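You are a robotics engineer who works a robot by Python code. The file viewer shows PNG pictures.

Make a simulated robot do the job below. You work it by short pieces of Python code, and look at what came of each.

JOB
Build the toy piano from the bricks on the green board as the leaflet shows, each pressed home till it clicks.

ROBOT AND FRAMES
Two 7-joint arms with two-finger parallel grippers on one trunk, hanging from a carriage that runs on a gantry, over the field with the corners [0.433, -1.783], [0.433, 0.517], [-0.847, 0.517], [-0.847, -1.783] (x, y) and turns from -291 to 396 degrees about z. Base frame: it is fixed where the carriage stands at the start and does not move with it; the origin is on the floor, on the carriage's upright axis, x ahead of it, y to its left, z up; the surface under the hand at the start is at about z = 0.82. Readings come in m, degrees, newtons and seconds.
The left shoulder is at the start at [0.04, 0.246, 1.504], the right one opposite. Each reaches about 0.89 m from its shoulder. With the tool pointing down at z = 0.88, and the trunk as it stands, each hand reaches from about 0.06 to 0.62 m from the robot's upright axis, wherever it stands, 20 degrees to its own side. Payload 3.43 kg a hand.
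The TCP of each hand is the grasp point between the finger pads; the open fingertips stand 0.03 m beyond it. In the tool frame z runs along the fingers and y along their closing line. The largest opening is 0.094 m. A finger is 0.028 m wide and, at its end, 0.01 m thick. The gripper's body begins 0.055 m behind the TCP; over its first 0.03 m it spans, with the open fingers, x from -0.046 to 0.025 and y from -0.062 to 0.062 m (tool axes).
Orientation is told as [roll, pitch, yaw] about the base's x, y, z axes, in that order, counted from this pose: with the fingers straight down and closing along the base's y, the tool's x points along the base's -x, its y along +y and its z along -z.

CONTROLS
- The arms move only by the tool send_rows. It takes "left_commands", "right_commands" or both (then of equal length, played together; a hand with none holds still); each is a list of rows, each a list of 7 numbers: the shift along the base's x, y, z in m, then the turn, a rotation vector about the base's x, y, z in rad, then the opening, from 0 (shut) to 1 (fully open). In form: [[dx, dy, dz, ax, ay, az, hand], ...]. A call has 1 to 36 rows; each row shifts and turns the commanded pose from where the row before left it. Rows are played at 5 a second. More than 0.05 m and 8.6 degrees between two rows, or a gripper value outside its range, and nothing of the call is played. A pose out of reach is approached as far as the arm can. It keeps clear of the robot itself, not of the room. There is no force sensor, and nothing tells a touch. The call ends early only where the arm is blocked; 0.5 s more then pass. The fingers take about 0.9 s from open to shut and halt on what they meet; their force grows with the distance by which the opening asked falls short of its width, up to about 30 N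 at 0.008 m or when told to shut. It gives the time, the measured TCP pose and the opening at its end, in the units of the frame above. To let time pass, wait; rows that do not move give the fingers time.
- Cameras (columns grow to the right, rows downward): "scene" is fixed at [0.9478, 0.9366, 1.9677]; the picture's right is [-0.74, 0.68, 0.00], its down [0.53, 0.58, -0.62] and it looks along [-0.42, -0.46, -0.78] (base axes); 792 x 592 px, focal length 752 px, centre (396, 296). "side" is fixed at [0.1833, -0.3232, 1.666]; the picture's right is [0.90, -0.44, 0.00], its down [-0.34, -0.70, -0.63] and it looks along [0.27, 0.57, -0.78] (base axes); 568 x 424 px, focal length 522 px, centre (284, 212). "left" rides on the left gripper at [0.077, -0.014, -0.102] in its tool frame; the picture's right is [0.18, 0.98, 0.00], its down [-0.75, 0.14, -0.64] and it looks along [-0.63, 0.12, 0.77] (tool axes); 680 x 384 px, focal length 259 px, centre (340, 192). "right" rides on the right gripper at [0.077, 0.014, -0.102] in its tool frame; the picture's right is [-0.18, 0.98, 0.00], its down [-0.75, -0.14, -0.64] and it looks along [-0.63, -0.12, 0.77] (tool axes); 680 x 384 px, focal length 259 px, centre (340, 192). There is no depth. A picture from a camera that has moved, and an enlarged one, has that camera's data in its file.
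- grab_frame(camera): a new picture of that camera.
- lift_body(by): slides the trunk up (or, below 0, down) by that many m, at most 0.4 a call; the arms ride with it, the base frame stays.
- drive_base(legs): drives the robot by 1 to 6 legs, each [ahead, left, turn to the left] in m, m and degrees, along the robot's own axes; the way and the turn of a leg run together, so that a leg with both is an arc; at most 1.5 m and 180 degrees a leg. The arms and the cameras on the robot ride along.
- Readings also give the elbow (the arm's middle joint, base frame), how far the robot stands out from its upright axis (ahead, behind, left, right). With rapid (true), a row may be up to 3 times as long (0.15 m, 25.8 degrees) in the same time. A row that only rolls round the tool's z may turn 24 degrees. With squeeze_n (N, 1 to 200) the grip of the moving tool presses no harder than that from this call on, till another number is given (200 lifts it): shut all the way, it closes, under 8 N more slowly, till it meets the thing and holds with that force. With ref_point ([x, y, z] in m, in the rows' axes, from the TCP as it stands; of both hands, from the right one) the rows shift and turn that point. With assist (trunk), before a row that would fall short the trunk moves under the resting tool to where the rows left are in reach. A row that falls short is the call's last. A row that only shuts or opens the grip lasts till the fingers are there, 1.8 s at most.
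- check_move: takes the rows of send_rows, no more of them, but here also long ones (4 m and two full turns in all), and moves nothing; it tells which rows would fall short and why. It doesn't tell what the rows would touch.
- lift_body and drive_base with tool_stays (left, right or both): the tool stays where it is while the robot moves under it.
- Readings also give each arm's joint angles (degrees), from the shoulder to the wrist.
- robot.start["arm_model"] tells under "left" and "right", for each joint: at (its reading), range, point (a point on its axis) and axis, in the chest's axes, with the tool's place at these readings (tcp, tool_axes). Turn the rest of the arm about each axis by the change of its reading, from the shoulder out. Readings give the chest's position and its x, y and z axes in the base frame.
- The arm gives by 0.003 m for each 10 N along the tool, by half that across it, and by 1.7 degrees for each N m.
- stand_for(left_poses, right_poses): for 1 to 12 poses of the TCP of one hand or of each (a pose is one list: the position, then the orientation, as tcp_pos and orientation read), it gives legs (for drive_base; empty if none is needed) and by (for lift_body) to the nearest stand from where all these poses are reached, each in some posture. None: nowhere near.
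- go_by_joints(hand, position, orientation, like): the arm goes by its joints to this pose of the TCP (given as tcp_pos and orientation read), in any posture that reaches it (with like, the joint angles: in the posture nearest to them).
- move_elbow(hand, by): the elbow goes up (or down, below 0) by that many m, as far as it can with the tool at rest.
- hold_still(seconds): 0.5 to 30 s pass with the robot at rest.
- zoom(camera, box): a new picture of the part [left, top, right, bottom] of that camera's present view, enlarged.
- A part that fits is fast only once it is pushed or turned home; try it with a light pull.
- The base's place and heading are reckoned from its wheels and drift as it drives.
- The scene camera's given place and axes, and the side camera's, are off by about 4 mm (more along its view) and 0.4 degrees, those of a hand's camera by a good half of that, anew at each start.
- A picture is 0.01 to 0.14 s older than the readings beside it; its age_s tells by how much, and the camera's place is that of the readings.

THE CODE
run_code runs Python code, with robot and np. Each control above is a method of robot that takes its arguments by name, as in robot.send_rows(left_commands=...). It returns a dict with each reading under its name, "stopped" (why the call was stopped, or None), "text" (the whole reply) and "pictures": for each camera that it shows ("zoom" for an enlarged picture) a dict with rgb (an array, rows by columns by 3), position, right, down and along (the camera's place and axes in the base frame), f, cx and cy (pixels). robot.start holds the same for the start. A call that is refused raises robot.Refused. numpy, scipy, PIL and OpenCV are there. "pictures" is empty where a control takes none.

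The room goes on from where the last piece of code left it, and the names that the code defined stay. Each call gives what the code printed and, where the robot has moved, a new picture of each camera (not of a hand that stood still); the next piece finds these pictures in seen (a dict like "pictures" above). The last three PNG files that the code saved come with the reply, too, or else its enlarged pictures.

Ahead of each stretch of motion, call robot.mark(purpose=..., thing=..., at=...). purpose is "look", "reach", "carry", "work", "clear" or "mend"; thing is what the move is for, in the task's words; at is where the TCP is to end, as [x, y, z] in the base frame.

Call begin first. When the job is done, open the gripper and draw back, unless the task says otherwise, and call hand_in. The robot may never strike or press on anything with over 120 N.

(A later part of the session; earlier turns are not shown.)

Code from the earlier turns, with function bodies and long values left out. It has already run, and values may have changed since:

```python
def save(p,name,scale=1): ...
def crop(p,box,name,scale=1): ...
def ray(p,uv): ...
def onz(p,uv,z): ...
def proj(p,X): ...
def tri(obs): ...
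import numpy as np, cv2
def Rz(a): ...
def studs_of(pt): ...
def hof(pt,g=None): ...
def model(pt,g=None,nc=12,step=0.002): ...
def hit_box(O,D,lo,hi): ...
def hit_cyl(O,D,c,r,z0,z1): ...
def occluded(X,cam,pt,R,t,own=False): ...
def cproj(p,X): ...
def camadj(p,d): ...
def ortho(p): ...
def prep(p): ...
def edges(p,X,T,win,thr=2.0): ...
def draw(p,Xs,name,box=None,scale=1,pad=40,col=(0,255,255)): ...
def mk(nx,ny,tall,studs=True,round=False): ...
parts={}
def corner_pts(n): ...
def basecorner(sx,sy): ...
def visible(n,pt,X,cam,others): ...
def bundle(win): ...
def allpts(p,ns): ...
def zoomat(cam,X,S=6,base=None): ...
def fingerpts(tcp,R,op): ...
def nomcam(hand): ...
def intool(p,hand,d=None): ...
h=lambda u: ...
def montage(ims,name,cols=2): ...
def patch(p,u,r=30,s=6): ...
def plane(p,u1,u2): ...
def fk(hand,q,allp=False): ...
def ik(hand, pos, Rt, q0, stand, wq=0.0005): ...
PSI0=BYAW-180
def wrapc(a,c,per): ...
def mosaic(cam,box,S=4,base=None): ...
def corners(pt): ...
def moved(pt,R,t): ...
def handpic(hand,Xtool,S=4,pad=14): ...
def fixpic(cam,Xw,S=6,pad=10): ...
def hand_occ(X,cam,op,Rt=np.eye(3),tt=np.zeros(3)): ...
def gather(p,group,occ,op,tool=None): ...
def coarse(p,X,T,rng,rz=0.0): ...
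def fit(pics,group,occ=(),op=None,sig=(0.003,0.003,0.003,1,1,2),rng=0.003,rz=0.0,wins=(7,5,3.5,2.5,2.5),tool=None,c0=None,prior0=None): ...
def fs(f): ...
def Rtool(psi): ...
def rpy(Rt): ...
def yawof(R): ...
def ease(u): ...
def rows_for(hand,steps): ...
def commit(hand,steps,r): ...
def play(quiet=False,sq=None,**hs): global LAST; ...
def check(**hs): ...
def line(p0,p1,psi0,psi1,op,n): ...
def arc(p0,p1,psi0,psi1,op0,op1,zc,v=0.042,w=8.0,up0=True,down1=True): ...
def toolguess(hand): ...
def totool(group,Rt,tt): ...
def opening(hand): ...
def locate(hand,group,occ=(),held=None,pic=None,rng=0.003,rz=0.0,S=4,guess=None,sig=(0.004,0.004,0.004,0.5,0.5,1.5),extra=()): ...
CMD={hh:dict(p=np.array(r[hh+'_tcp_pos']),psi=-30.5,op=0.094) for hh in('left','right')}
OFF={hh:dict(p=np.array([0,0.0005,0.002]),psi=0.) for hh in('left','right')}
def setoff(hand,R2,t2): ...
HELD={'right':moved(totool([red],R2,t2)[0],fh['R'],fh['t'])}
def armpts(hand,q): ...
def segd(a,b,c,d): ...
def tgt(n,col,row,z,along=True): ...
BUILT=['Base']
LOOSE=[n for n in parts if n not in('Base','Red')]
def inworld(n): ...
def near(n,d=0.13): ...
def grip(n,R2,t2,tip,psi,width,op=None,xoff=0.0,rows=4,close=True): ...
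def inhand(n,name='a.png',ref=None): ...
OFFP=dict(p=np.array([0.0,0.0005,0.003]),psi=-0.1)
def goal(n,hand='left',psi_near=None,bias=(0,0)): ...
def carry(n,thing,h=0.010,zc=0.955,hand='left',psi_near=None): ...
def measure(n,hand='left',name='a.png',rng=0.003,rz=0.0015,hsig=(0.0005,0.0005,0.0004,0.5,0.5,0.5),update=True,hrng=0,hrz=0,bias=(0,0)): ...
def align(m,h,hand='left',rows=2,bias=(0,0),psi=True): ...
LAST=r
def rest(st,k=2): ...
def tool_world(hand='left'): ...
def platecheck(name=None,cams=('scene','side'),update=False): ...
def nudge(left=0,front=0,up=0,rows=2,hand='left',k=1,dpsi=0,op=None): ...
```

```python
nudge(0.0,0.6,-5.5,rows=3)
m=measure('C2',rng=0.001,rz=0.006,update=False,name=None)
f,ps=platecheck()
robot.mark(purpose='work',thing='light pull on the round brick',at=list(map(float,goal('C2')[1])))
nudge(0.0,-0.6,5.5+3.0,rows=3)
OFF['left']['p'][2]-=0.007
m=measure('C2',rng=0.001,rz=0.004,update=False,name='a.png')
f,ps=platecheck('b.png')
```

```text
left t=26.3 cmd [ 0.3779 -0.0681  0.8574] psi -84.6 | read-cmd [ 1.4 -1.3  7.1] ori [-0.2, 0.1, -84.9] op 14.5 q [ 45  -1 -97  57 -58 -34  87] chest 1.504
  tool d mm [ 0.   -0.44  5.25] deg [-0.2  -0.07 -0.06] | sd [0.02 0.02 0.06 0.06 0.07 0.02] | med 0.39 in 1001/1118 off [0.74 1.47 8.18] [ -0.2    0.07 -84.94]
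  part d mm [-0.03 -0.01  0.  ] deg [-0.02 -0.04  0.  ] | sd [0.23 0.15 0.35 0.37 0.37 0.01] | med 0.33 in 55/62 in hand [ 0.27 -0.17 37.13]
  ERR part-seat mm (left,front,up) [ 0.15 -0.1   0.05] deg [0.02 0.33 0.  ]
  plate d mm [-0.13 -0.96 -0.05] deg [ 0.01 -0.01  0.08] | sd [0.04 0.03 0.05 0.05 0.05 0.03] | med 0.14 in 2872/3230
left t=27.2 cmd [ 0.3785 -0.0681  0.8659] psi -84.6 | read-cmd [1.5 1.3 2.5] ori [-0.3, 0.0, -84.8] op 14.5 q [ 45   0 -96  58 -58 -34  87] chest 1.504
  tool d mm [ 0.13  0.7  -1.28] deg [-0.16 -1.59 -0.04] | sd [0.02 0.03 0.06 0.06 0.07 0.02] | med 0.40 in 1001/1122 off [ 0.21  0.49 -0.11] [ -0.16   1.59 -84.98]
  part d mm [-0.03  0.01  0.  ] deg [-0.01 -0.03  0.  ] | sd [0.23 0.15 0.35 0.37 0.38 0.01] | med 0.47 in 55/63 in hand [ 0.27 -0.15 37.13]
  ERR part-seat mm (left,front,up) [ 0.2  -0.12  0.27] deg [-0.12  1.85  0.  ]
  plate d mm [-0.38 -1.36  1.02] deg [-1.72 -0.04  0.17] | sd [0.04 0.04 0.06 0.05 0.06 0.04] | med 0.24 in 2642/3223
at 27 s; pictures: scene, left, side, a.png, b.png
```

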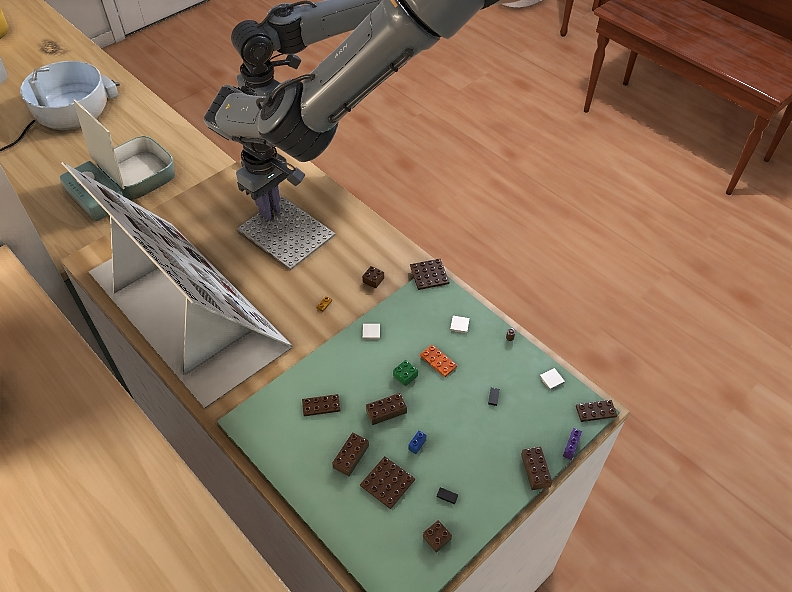

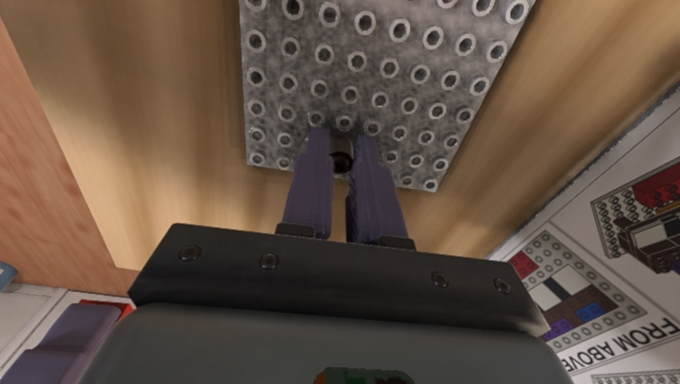

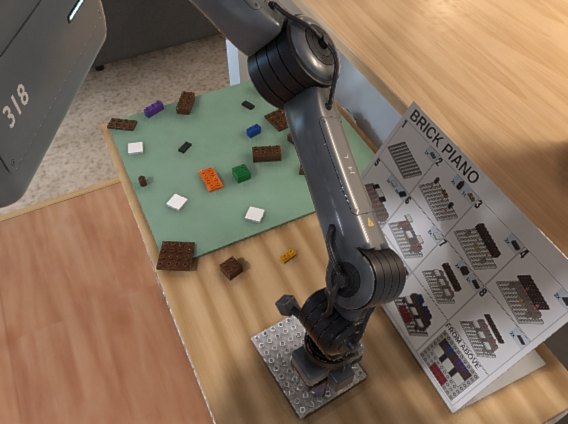

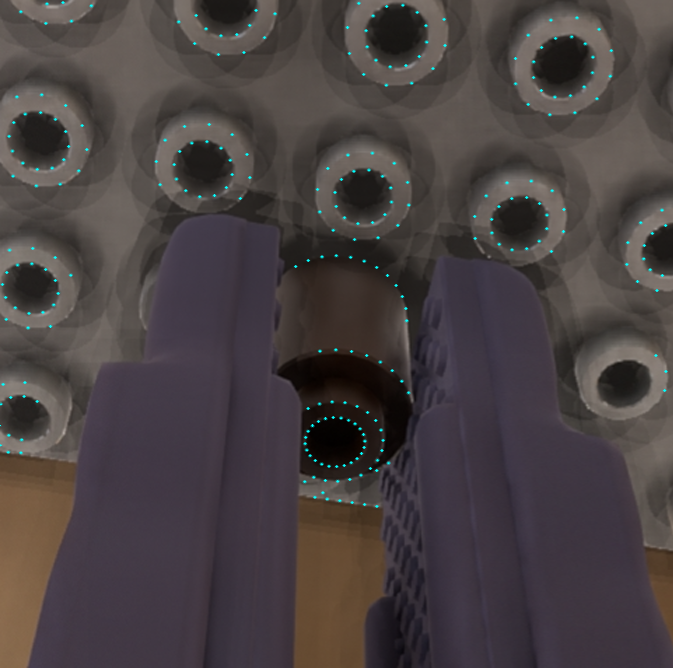

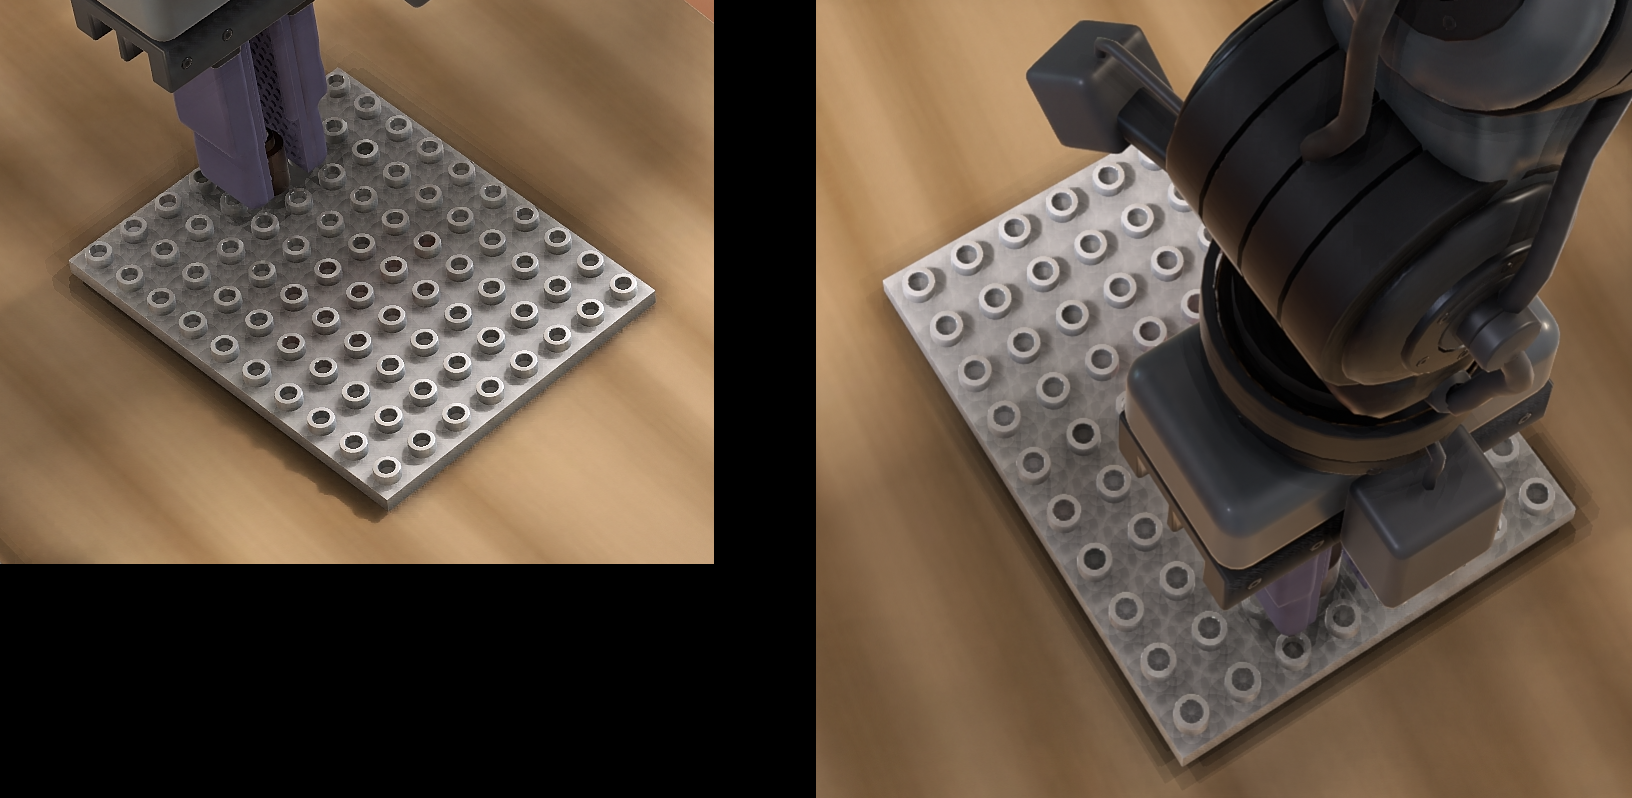

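```python
montage([draw(p,X,None,box=[0,0,*p['rgb'].shape[1::-1]],scale=1.3) for p,X in zip(ps,f['X'])],'a.png')
f2,ps2=platecheck()
b=inworld('Base');print((corners(moved(b,f2['R'],f2['t']))-corners(b))[1::2]*1000)
```

```text
plate d mm [-0.38 -1.37  1.01] deg [-1.72 -0.04  0.17] | sd [0.04 0.04 0.06 0.05 0.06 0.04] | med 0.24 in 2646/3223
[[-0.1804 -0.8025  3.2677]
 [-0.1458 -1.1664  3.5419]
 [-0.6387 -0.9182 -1.5333]
 [-0.604  -1.2821 -1.2592]]
at 27 s; pictures: none, as the robot has not moved
```

View /workdir/runs/start0/a.png

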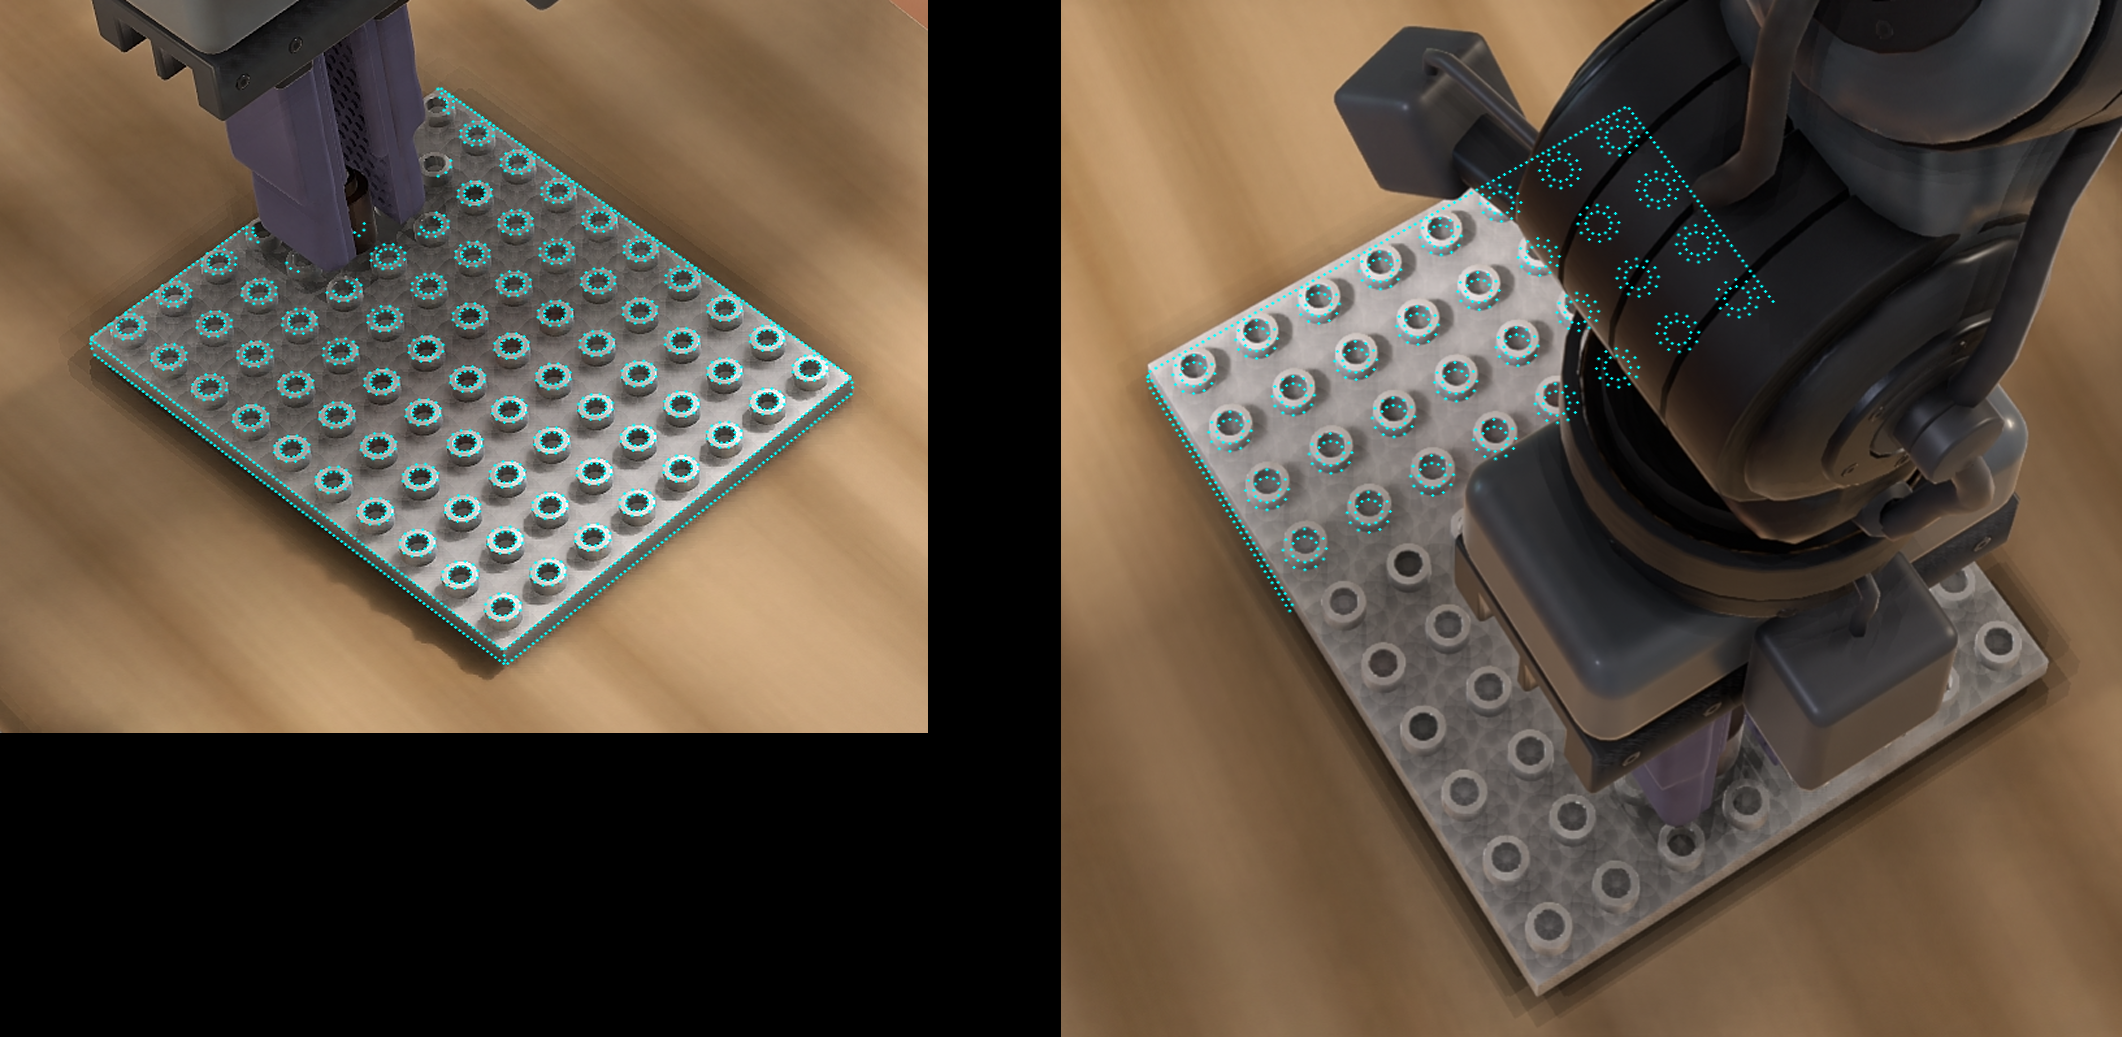

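```python
def fkread(hand='left'):
    q=LAST[hand+'_joint angles'];t,R=fk(hand,q);Rc=np.array(LAST['chest axes']).T
    return Rc@t+np.array(LAST['chest position'])
print('fk-cmd',(fkread()-CMD['left']['p'])*1000)
robot.mark(purpose='clear',thing='round brick',at=list(map(float,goal('C2')[1])))
c=CMD['left'];p1=c['p']-[0,0,0.0038]
play(left=line(c['p'],p1,c['psi'],c['psi'],c['op'],2)+[(p1,c['psi'],0.028)])
print('fk-cmd',(fkread()-CMD['left']['p'])*1000)
def platecheck(name=None,cams=('scene','side'),update=False,flat=True,extra=()):
    grp=[inworld(k) for k in BUILT];X=np.vstack([corners(q) for q in grp])
    ps=[fixpic(c,X) for c in cams]
    f=fit(ps,grp,occ=extra,op=opening('left'),tool=toolguess('left'),rng=0.003,sig=(0.003,0.003,0.00002,0.01,0.01,2) if flat else (0.003,0.003,0.002,0.5,0.5,2),c0=parts['Base']['t'])
    print('  plate',fs(f))
    if update:
        b=parts['Base'];b['t']=b['t']+np.r_[f['x'][:2],0];b['yaw']+=f['x'][5];b['R']=Rz(b['yaw'])
    if name: montage([p['rgb'] for p in ps],name)
    return f,ps
OFF['left']['p']=np.array([0.0005,0.0015,0.0035])
f,ps=platecheck(update=True)
HELD['left']=totool([inworld('C2')],*toolguess('left'))[0]
m=measure('C2',rng=0.002,rz=0.002,update=False,name='a.png',hsig=(0.002,0.002,0.002,1,1,1),hrng=0.002)
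```

```text
fk-cmd [-0.2637  0.5036  2.0288]
left t=28.3 cmd [ 0.3785 -0.0681  0.8621] psi -84.6 | read-cmd [0.4 0.9 2. ] ori [-0.3, 0.1, -84.8] op 28.4 q [ 45  -1 -97  57 -58 -34  87] chest 1.504
fk-cmd [-0.6377  0.0784  1.1883]
  plate d mm [-0.11 -0.46 -0.01] deg [-0.   -0.   -0.01] | sd [0.03 0.03 0.02 0.01 0.01 0.03] | med 0.16 in 2837/3228
  tool d mm [ 0.49  0.59 -0.54] deg [-0.24 -0.03  0.2 ] | sd [0.02 0.03 0.06 0.06 0.07 0.02] | med 0.41 in 966/1080 off [0.08 0.95 2.97] [ -0.24   0.03 -84.78]
  part d mm [0.08 0.67 0.16] deg [0.   0.25 0.  ] | sd [0.84 0.35 1.06 0.83 0.84 0.01] | med 0.45 in 64/75 in hand [-0.26 -0.25 37.36]
  ERR part-seat mm (left,front,up) [-0.41 -0.05 -0.69] deg [0.26 0.26 0.  ]
at 28 s; pictures: scene, left, side, a.png
```

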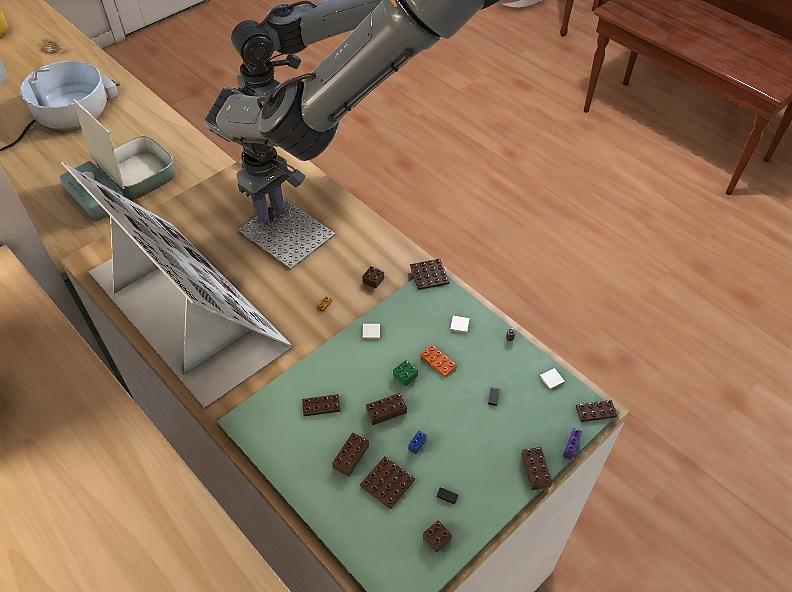

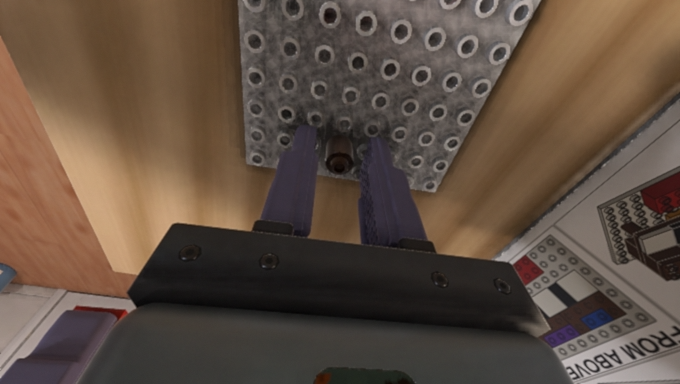

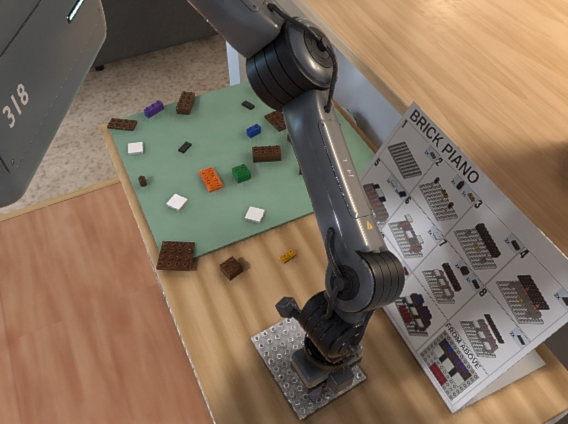

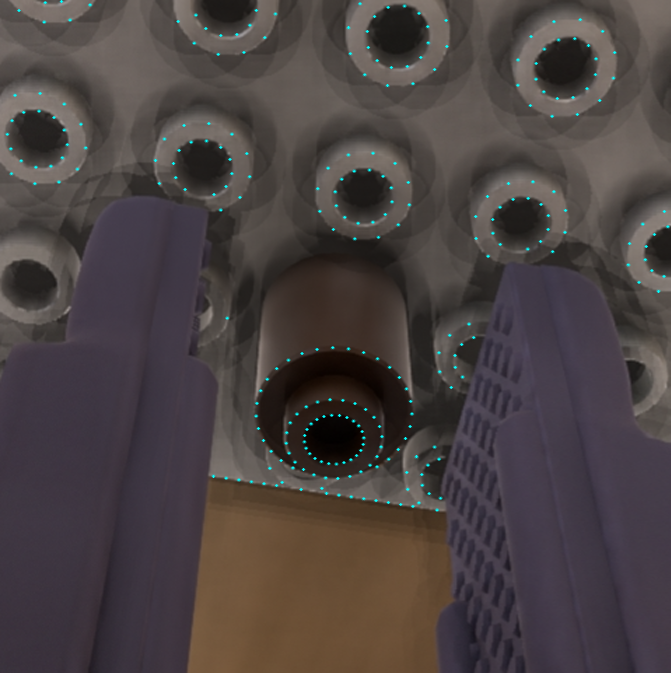

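```python
BUILT.append('C2')
OFFB=dict(p=np.array([0.0,0.0012,0.0035]),psi=-0.1)
LOG=[]
def reach(n,thing,psi,op,h=0.030,xoff=0.0,zc=0.955,tip=0.007,name='a.png'):
    """fingertips to h above the part's bottom; measure there"""
    c=CMD['left'];pt=parts[n]
    hov=pt['t']+[0,0,0.030+h]+Rtool(psi)@np.array([xoff,0,0])-OFFB['p']
    st=rest(arc(c['p'],hov,c['psi'],psi-OFFB['psi'],c['op'],op,zc),2)
    ck=check(left=st)['text']
    if 'every row is in reach' not in ck: print(ck);raise RuntimeError
    robot.mark(purpose='reach',thing=thing,at=list(map(float,pt['t']+[0,0,0.030+tip])))
    play(left=st);OFF['left']=dict(p=OFFB['p'].copy(),psi=OFFB['psi'])
    R2,t2,f,pic=locate('left',near(n,0.14),rng=0.004,rz=0.003)
    print('  tool',fs(f),((t2-c['p'])*1000).round(2),rpy(R2).round(2),'fk-cmd',((fkread()-c['p'])*1000).round(1))
    if name: draw(pic,f['X'][0],name,box=[0,0,*pic['rgb'].shape[1::-1]],scale=0.7)
    return R2,t2
R2,t2=reach('C1','second round brown brick (leg), step 2',PSI0,0.032)
```

```text
left t=32.6 cmd [0.2456 0.4876 0.8874] psi -84.6 | read-cmd [1.2 1.6 2. ] ori [-0.3, -0.1, -84.7] op 31.7 q [  10   71 -121  109   24  -37   32] chest 1.504
  tool d mm [-0.79 -0.92 -1.12] deg [0.02 0.18 0.04] | sd [0.19 0.08 0.34 0.18 0.1  0.09] | med 0.40 in 172/227 [0.82 2.16 2.38] [  0.02  -0.18 -84.65] fk-cmd [0.4 2.6 0. ]
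at 33 s; pictures: scene, left, side, a.png
```

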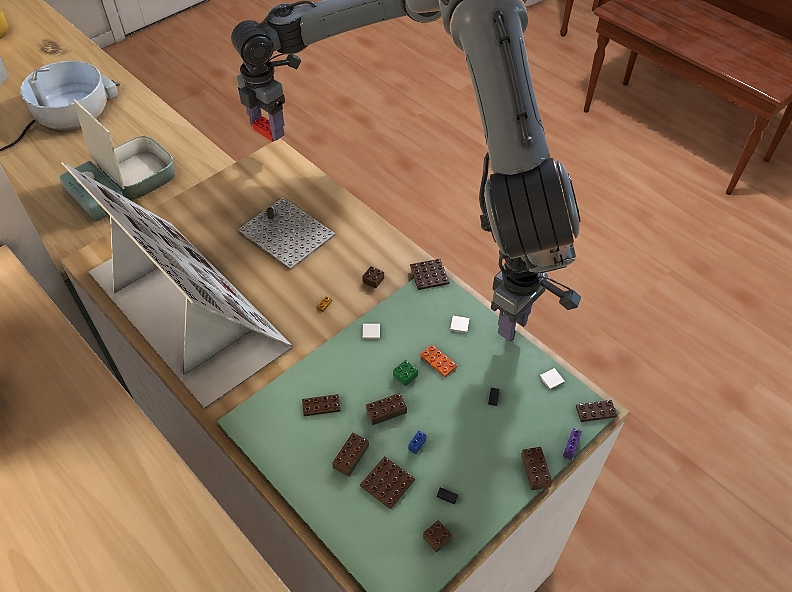

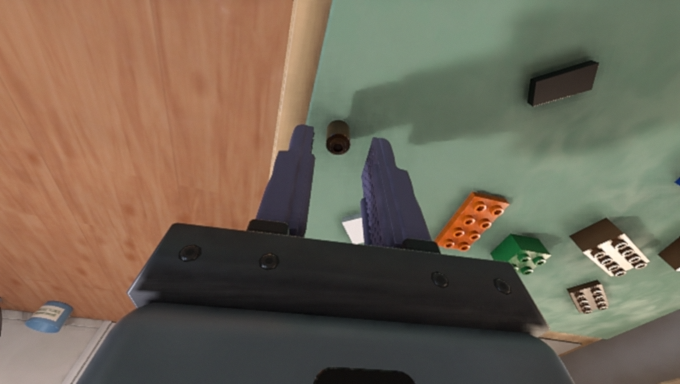

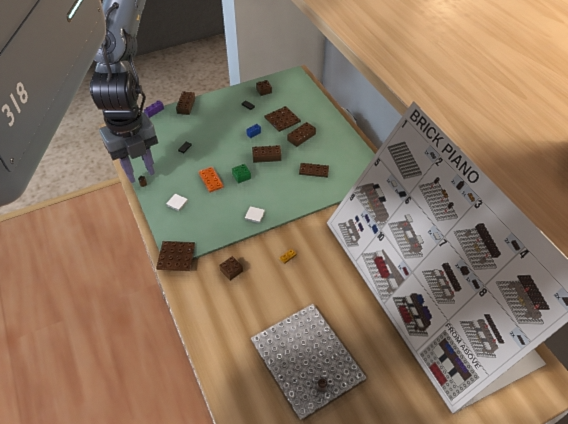

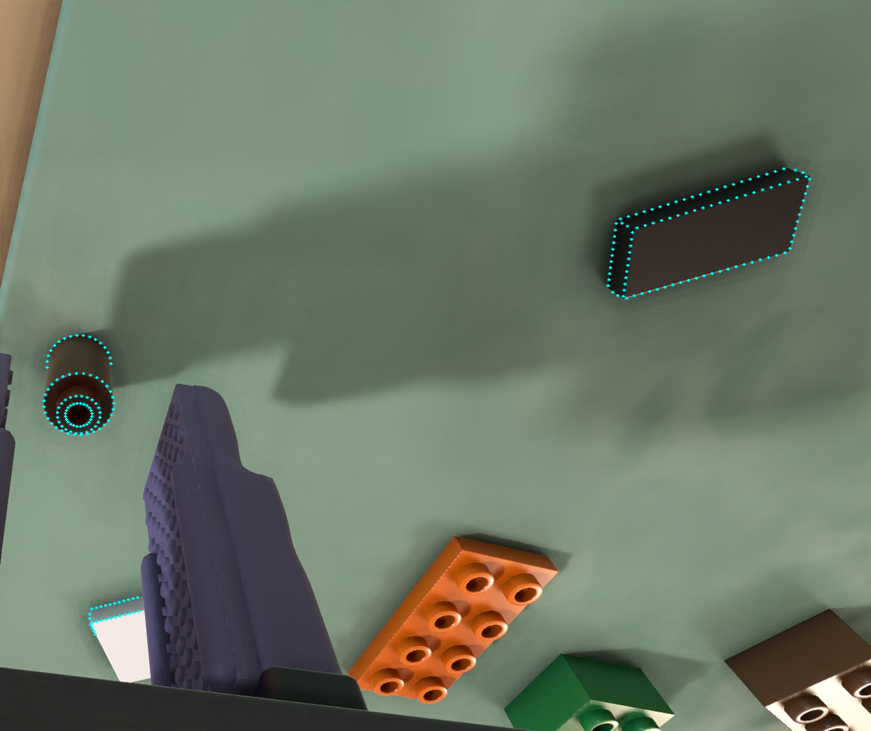

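```python
def near(n,d=0.24): return [parts[k] for k in LOOSE if np.linalg.norm(parts[k]['t']-parts[n]['t'])<max(d,0.24)]
R2,t2,f,pic=locate('left',near('C1'),rng=0.002,guess=(R2,t2));print(fs(f))
grip('C1',R2,t2,0.007,PSI0,0.0156,op=0.030)
pic=inhand('C1',name='b.png')
def carry(n,thing,h=0.011,zc=0.955,hand='left',psi_near=None,slow=0.008):
    c=CMD[hand];psi,t=goal(n,hand,psi_near);e=t+[0,0,h]-OFFP['p'];ps=psi-OFFP['psi']
    st=arc(c['p'],e+[0,0,slow],c['psi'],ps,c['op'],c['op'],zc)
    st+=[(e+[0,0,slow*k],ps,c['op']) for k in(0.55,0.25,0.08,0,0)]
    ck=check(**{hand:st})['text']
    if 'every row is in reach' not in ck: print(ck);raise RuntimeError
    robot.mark(purpose='carry',thing=thing,at=list(map(float,t)))
    play(**{hand:st});OFF[hand]=dict(p=OFFP['p'].copy(),psi=OFFP['psi'])
    print('  fk-cmd',((fkread(hand)-c['p'])*1000).round(1))
    if n in LOOSE:LOOSE.remove(n)
OFFP=dict(p=np.array([-0.0005,0.001,0.002]),psi=-0.2)
carry('C1','second round brown brick (leg), step 2')
m=measure('C1',update=False,rz=0.003)
```

```text
d mm [-0.07 -0.03  0.24] deg [-0.15 -0.06 -0.05] | sd [0.13 0.07 0.21 0.08 0.06 0.04] | med 0.36 in 485/550
left t=34.4 cmd [0.2446 0.4866 0.8653] psi -84.6 | read-cmd [1.5 0.1 0.4] ori [-0.2, -0.1, -84.8] op 14.4 q [  10   67 -120  105   22  -36   34] chest 1.504
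tool d mm [ 1.53 -0.79  0.35] deg [-0.18 -0.04  0.11] | sd [0.32 0.21 0.63 0.24 0.15 0.15] | med 0.45 in 248/291 [1.95 0.74 2.96] [ -0.18   0.04 -84.58]
part d mm [-0.55  0.55 -0.06] deg [ 0.22  0.37 -0.  ] | sd [0.29 0.22 0.46 0.56 0.48 0.01] | med 0.38 in 55/65
in hand [ 0.97 -0.21 37.28] [ 0.33  0.02 92.83]
left t=38.7 cmd [0.3686 0.0426 0.8746] psi -84.5 | read-cmd [0.2 0.5 1.5] ori [-0.2, -0.1, -84.8] op 14.3 q [  44   18 -100   84  -58  -41   94] chest 1.503
  fk-cmd [0.5 0.6 0.4]
  tool d mm [-0.45 -1.42  0.91] deg [-0.19  0.16 -0.08] | sd [0.04 0.05 0.08 0.08 0.09 0.04] | med 0.26 in 808/851 off [0.97 1.68 2.9 ] [ -0.19  -0.16 -84.77]
  part d mm [-0.03  0.01 -0.01] deg [-0.08  0.07  0.  ] | sd [0.23 0.16 0.35 0.39 0.38 0.01] | med 0.55 in 51/64 in hand [ 0.95 -0.21 37.28]
  ERR part-seat mm (left,front,up) [ 0.4  -1.4  11.91] deg [-0.16  0.22  0.  ]
at 39 s; pictures: scene, left, side, b.png, a.png
```

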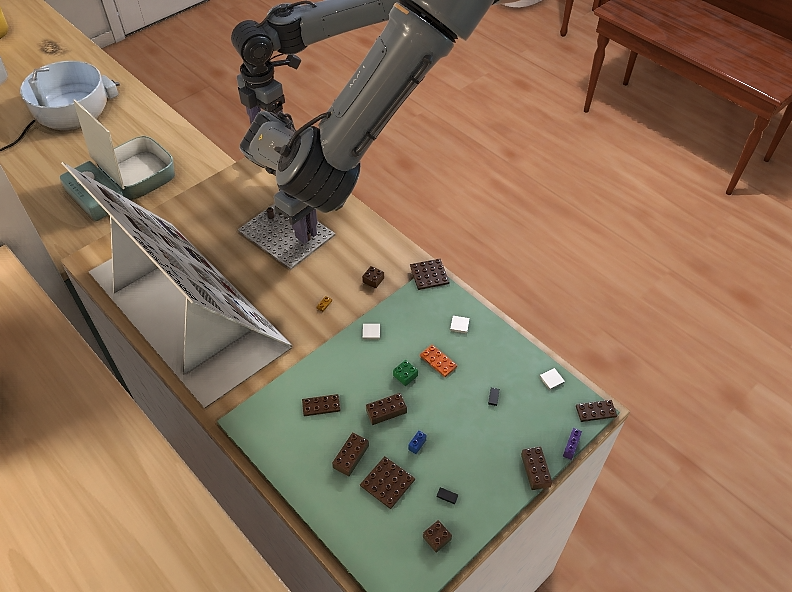

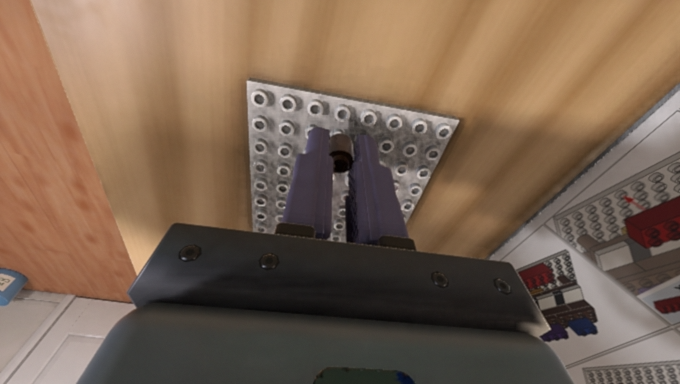

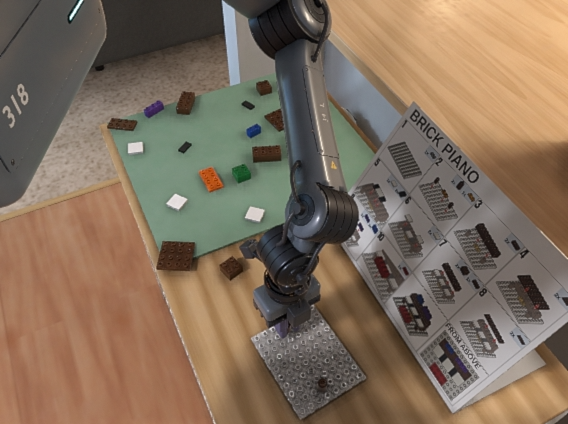

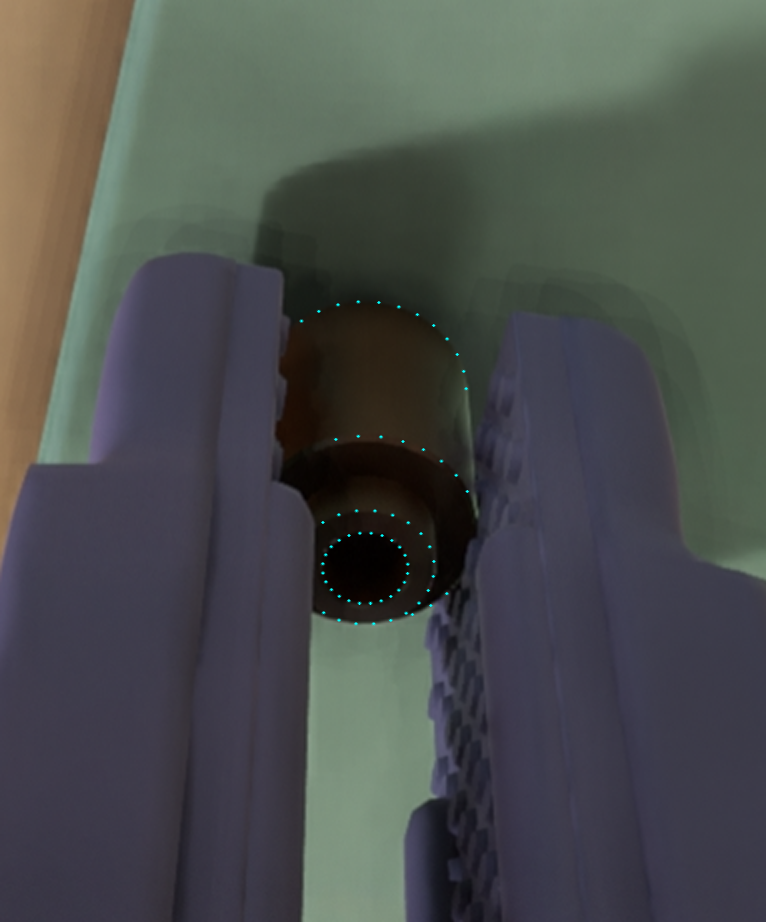

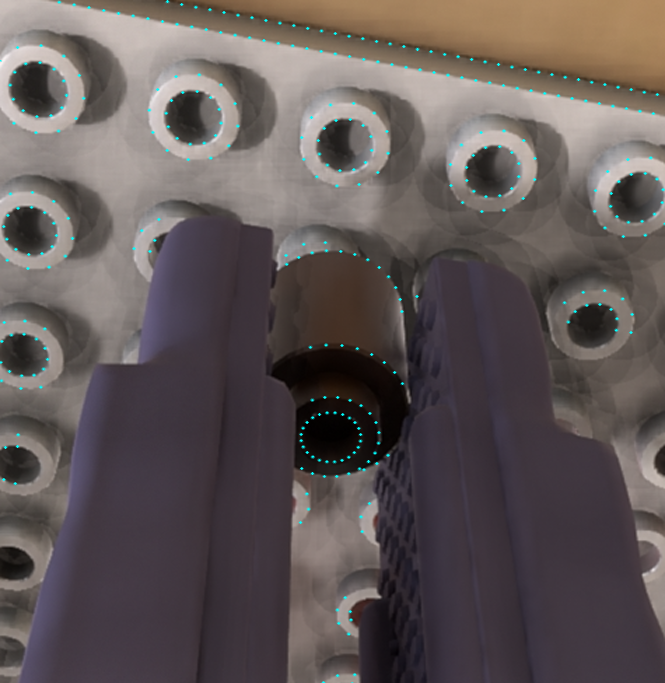

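```python
play(left=rest(align(m,0.0054,rows=3),2))
m=measure('C1',rng=0,update=False)
```

```text
left t=39.8 cmd [0.3672 0.042  0.8681] psi -84.5 | read-cmd [-0.7  0.7  1.2] ori [-0.2, -0.1, -84.8] op 14.3 q [  43   17 -100   83  -56  -41   93] chest 1.503
  tool d mm [-0.19  0.95 -0.45] deg [-0.2   0.18 -0.01] | sd [0.04 0.05 0.08 0.08 0.1  0.04] | med 0.27 in 765/799 off [0.1  1.88 2.45] [ -0.2   -0.18 -84.78]
  part d mm [-0.02  0.01 -0.  ] deg [-0.02 -0.    0.  ] | sd [0.23 0.16 0.35 0.38 0.37 0.01] | med 0.41 in 57/65 in hand [ 0.96 -0.2  37.28]
  ERR part-seat mm (left,front,up) [0.28 0.84 4.94] deg [-0.21  0.14  0.  ]
at 40 s; pictures: scene, left, side, a.png
```

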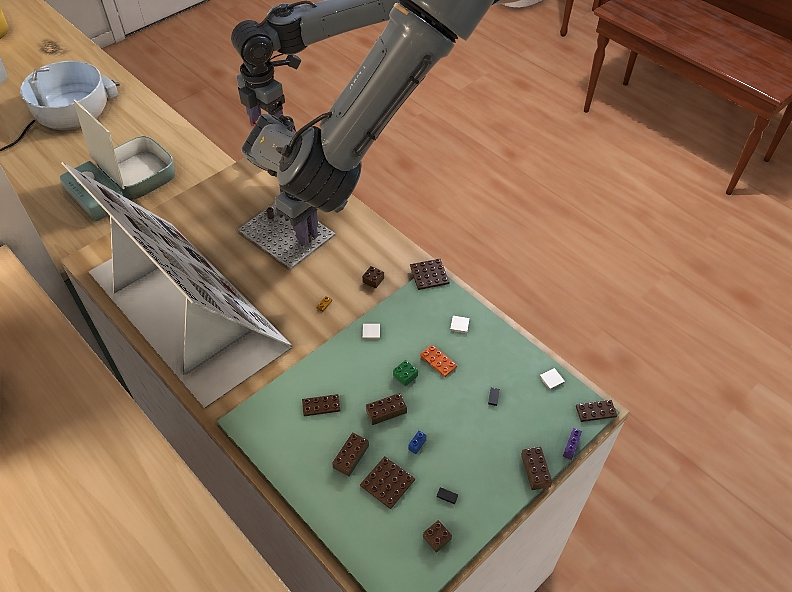

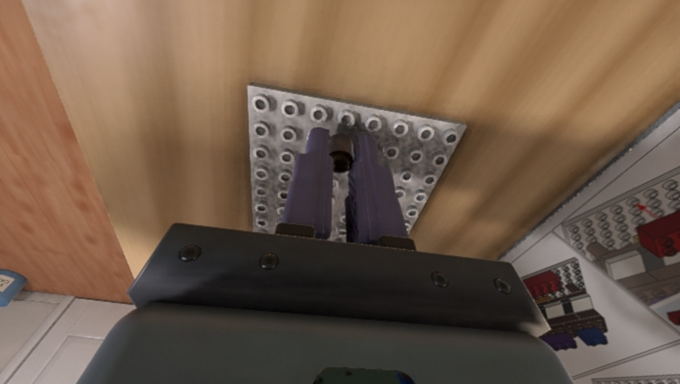

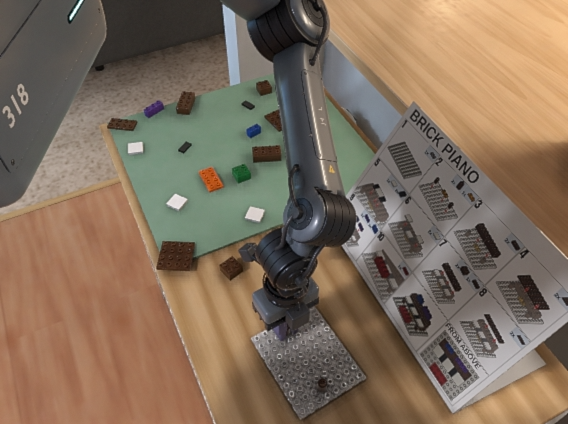

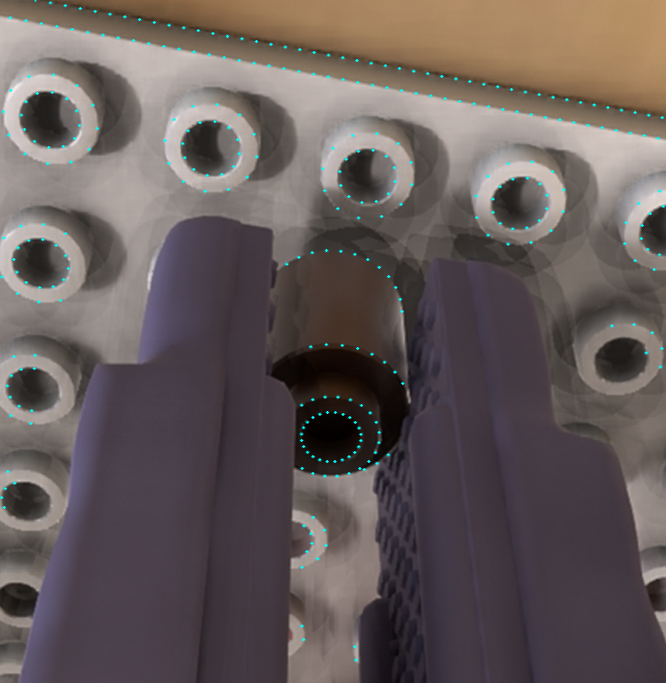

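```python
robot.mark(purpose='work',thing='press the round brick home',at=list(map(float,goal('C1')[1])))
def enter(m,h1=0.0046,h2=0.0030,hand='left',bias=(0,0),gain=1.0):
    mm=dict(m);b=parts['Base']['R']@np.array([bias[0],bias[1],0]);e=m['ew']-b;mm['ew']=np.r_[e[:2]*gain,e[2]]
    st=align(mm,min(h1,max(m['e'][2],h2)),hand,rows=1);p=st[-1][0];d=min(h1,max(m['e'][2],h2))-h2
    st+=[(p-[0,0,d*k],st[-1][1],st[-1][2]) for k in(0.3,0.7,1,1)]
    play(**{hand:st})
enter(m)
m=measure('C1',rng=0.001,rz=0.002,update=False)
```

```text
left t=40.9 cmd [0.3681 0.0418 0.8662] psi -84.5 | read-cmd [-0.8  0.1  1. ] ori [0.0, -0.2, -84.8] op 14.3 q [  43   17 -100   83  -56  -41   93] chest 1.503
  tool d mm [ 0.05 -0.04  0.36] deg [-0.18  0.19  0.11] | sd [0.04 0.04 0.07 0.07 0.1  0.04] | med 0.27 in 771/799 off [0.22 1.94 2.81] [ -0.18  -0.19 -84.67]
  part d mm [-0.02 -0.01  0.  ] deg [-0.04  0.07  0.  ] | sd [0.23 0.16 0.35 0.39 0.38 0.01] | med 0.39 in 53/64 in hand [ 0.95 -0.22 37.29]
  ERR part-seat mm (left,front,up) [ 0.04 -0.12  3.35] deg [-0.18  0.2   0.  ]
at 41 s; pictures: scene, side, a.png
```

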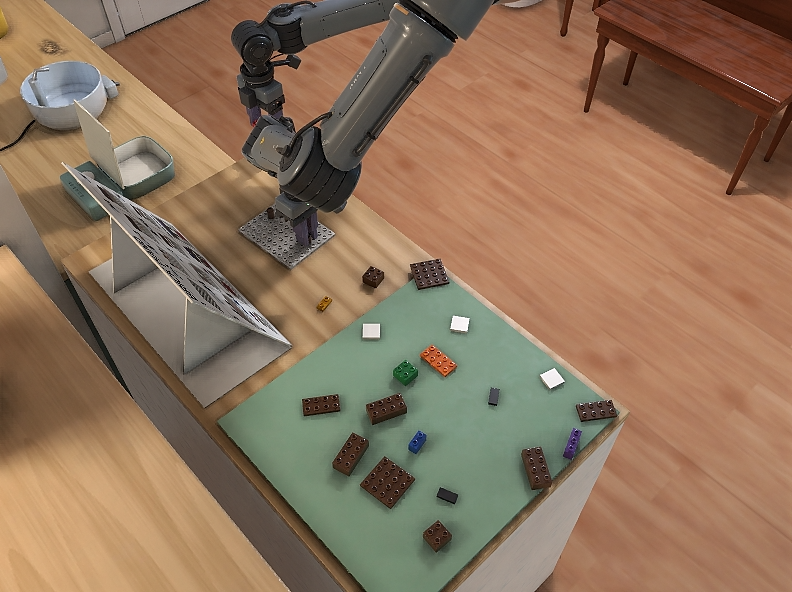

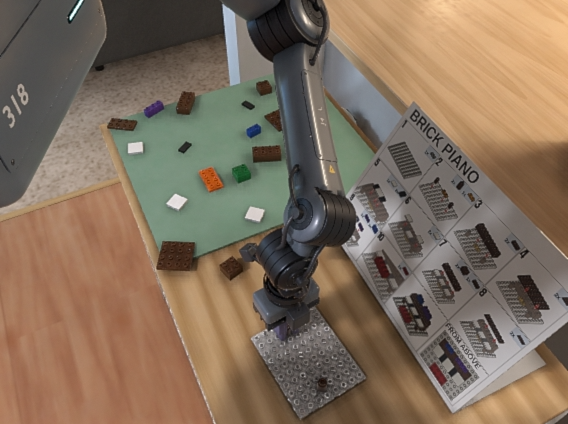

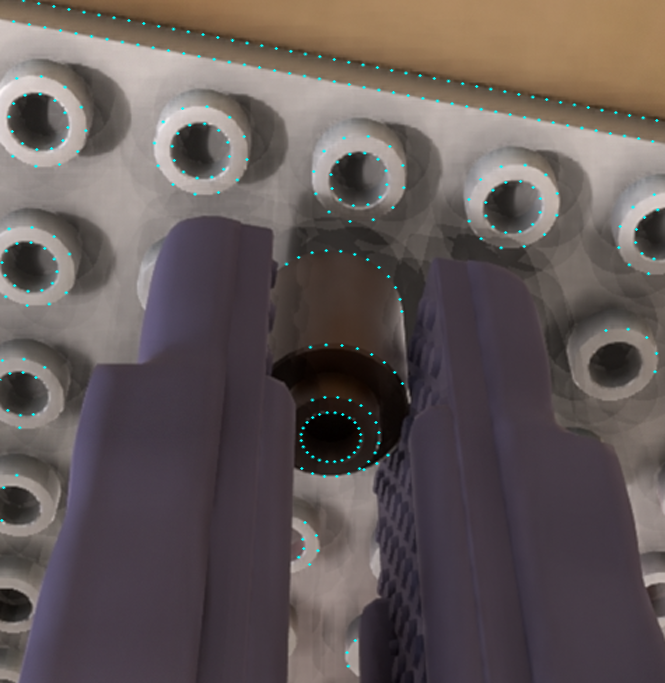

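```python
def press(n,m,over=0.006,hand='left',comp=(0.04,0.10),name=None):
    c=CMD[hand];ST['seat']=c['p']-[0,0,m['e'][2]];ST['off']=OFF[hand]['p'].copy()
    e=ST['seat']-[0,0,over]+parts['Base']['R']@np.array([comp[0]*over,comp[1]*over,0])
    nr=int(np.clip(np.ceil((m['e'][2]+over)/0.003),3,7))
    play(**{hand:rest(line(c['p'],e,c['psi'],c['psi'],c['op'],nr),1)})
    OFF[hand]['p']=ST['off']+ST['seat']-e
    return measure(n,hand,rng=0.001,rz=0.002,update=False,name=name,hsig=(0.0003,0.0003,0.003,0.5,0.5,0.3),hrng=0.0001,hrz=0.003)
def pull(n,lift=0.0015,hand='left',name='a.png'):
    c=CMD[hand];e=ST['seat']+[0,0,lift]
    robot.mark(purpose='work',thing='light pull to test the fit',at=list(map(float,goal(n,hand,c['psi'])[1])))
    play(**{hand:rest(line(c['p'],e,c['psi'],c['psi'],c['op'],3),1)})
    OFF[hand]['p']=ST['off']-[0,0,lift]
    m=measure(n,hand,rng=0.001,rz=0.003,update=False,name=name)
    print('  plate lifted by about %.1f mm'%((ST['off'][2]-OFF[hand]['p'][2])*1000),'reading says',(np.array(LAST[hand+'_tcp_pos'])-ST['seat']).round(4)*1000)
    return m
ST={}
m=press('C1',m)
m=pull('C1')
```

```text
left t=42.0 cmd [0.3675 0.042  0.8568] psi -84.5 | read-cmd [0.9 0.5 7.5] ori [0.0, 0.1, -84.8] op 14.3 q [  43   17 -100   82  -55  -40   92] chest 1.503
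  tool d mm [ 0.17  0.14 -0.22] deg [-0.17  0.09 -0.1 ] | sd [0.04 0.04 0.07 0.07 0.1  0.04] | med 0.27 in 744/782 off [0.8  1.63 8.59] [ -0.17  -0.09 -84.77]
  part d mm [-0.01 -0.03 -0.01] deg [-0.    0.07  0.  ] | sd [0.29 0.18 0.5  0.42 0.47 0.01] | med 0.37 in 42/52 in hand [ 0.96 -0.24 37.27]
  ERR part-seat mm (left,front,up) [-0.   -0.05 -0.2 ] deg [-0.22  0.3   0.  ]
left t=43.1 cmd [0.3681 0.0418 0.8643] psi -84.5 | read-cmd [1.5 1.4 1.3] ori [0.0, 0.0, -84.8] op 14.3 q [  43   17 -100   82  -56  -40   92] chest 1.503
  tool d mm [ 0.14  0.13 -0.17] deg [-0.19  0.65  0.25] | sd [0.04 0.04 0.07 0.07 0.1  0.04] | med 0.30 in 746/785 off [0.17 2.14 1.14] [ -0.19  -0.65 -84.52]
  part d mm [-0.   -0.04 -0.01] deg [ 0.01  0.05 -0.  ] | sd [0.28 0.2  0.35 0.46 0.46 0.01] | med 0.39 in 45/52 in hand [ 0.97 -0.25 37.27]
  ERR part-seat mm (left,front,up) [-0.03 -0.05 -0.16] deg [-0.22 -0.28  0.  ]
  plate lifted by about 1.7 mm reading says [1.5 1.4 2.8]
at 43 s; pictures: scene, side, a.png
```

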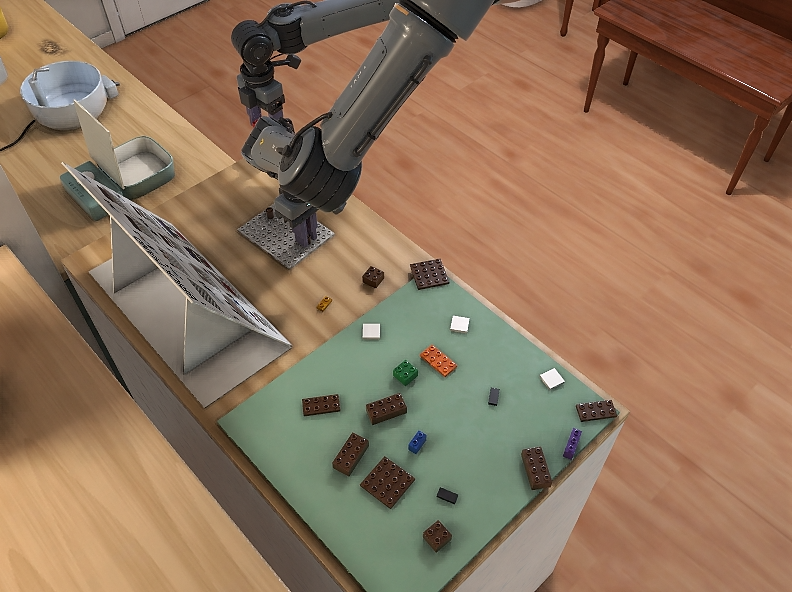

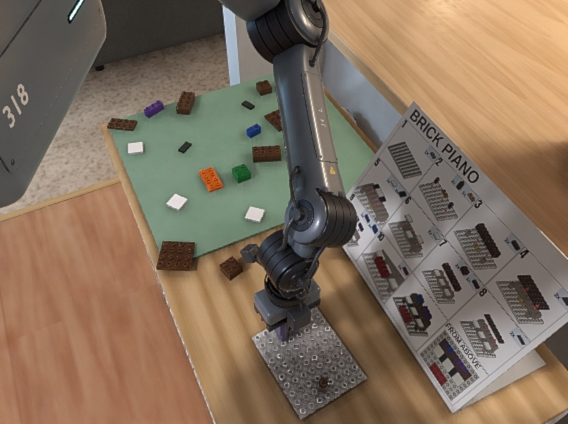

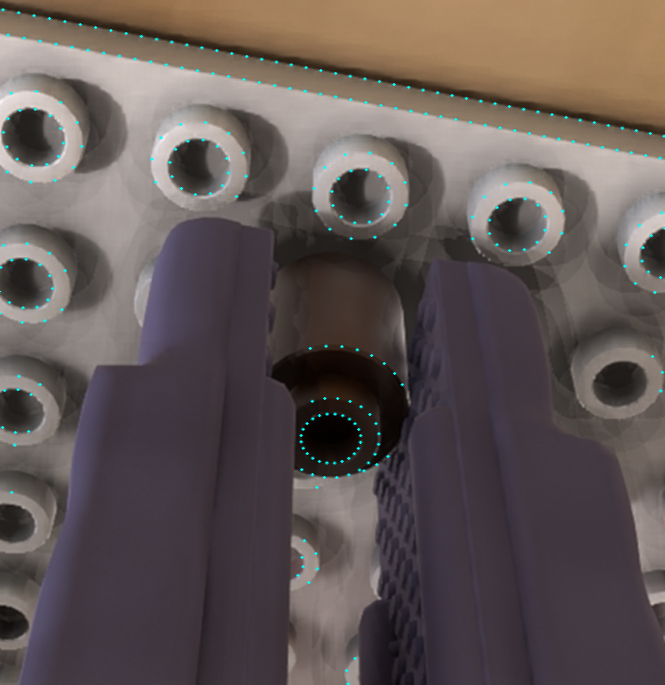

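```python
def release(n,op,down=None,hand='left',thing='the brick just set'):
    c=CMD[hand];p1=ST['seat']+[0,0,0.0001] if down is None else c['p']-[0,0,down]
    robot.mark(purpose='clear',thing=thing,at=list(map(float,p1+[0,0,0.05])))
    play(**{hand:line(c['p'],p1,c['psi'],c['psi'],c['op'],1)+[(p1,c['psi'],op)]},quiet=True)
    OFF[hand]['p']=ST['off'].copy()
    if n not in BUILT:BUILT.append(n)
release('C1',0.028)
psiY=np.degrees(parts['Y']['yaw'])-180
R2,t2=reach('Y','yellow 1x2 plate, step 2',psiY,0.030,h=0.016,zc=0.935,tip=0.0044)
f,ps=platecheck(update=True)
```

```text
left t=47.3 cmd [0.4437 0.1878 0.8645] psi -164.1 | read-cmd [-0.7 -0.4 -0.9] ori [0.0, 0.0, -164.3] op 29.4 q [  54   38 -120   96  -38  -32    7] chest 1.502
  tool d mm [-0.34  0.04 -2.65] deg [ 0.08 -0.05 -0.01] | sd [0.17 0.07 0.27 0.16 0.26 0.1 ] | med 0.41 in 224/259 [0.29 1.36 0.85] [   0.08    0.05 -164.22] fk-cmd [ 0.4  1.4 -2.1]
  plate d mm [ 1.34 -0.58 -0.  ] deg [ 0.  -0.  -0.3] | sd [0.02 0.02 0.02 0.01 0.01 0.02] | med 0.19 in 3463/4278
at 47 s; pictures: scene, left, side, a.png
```

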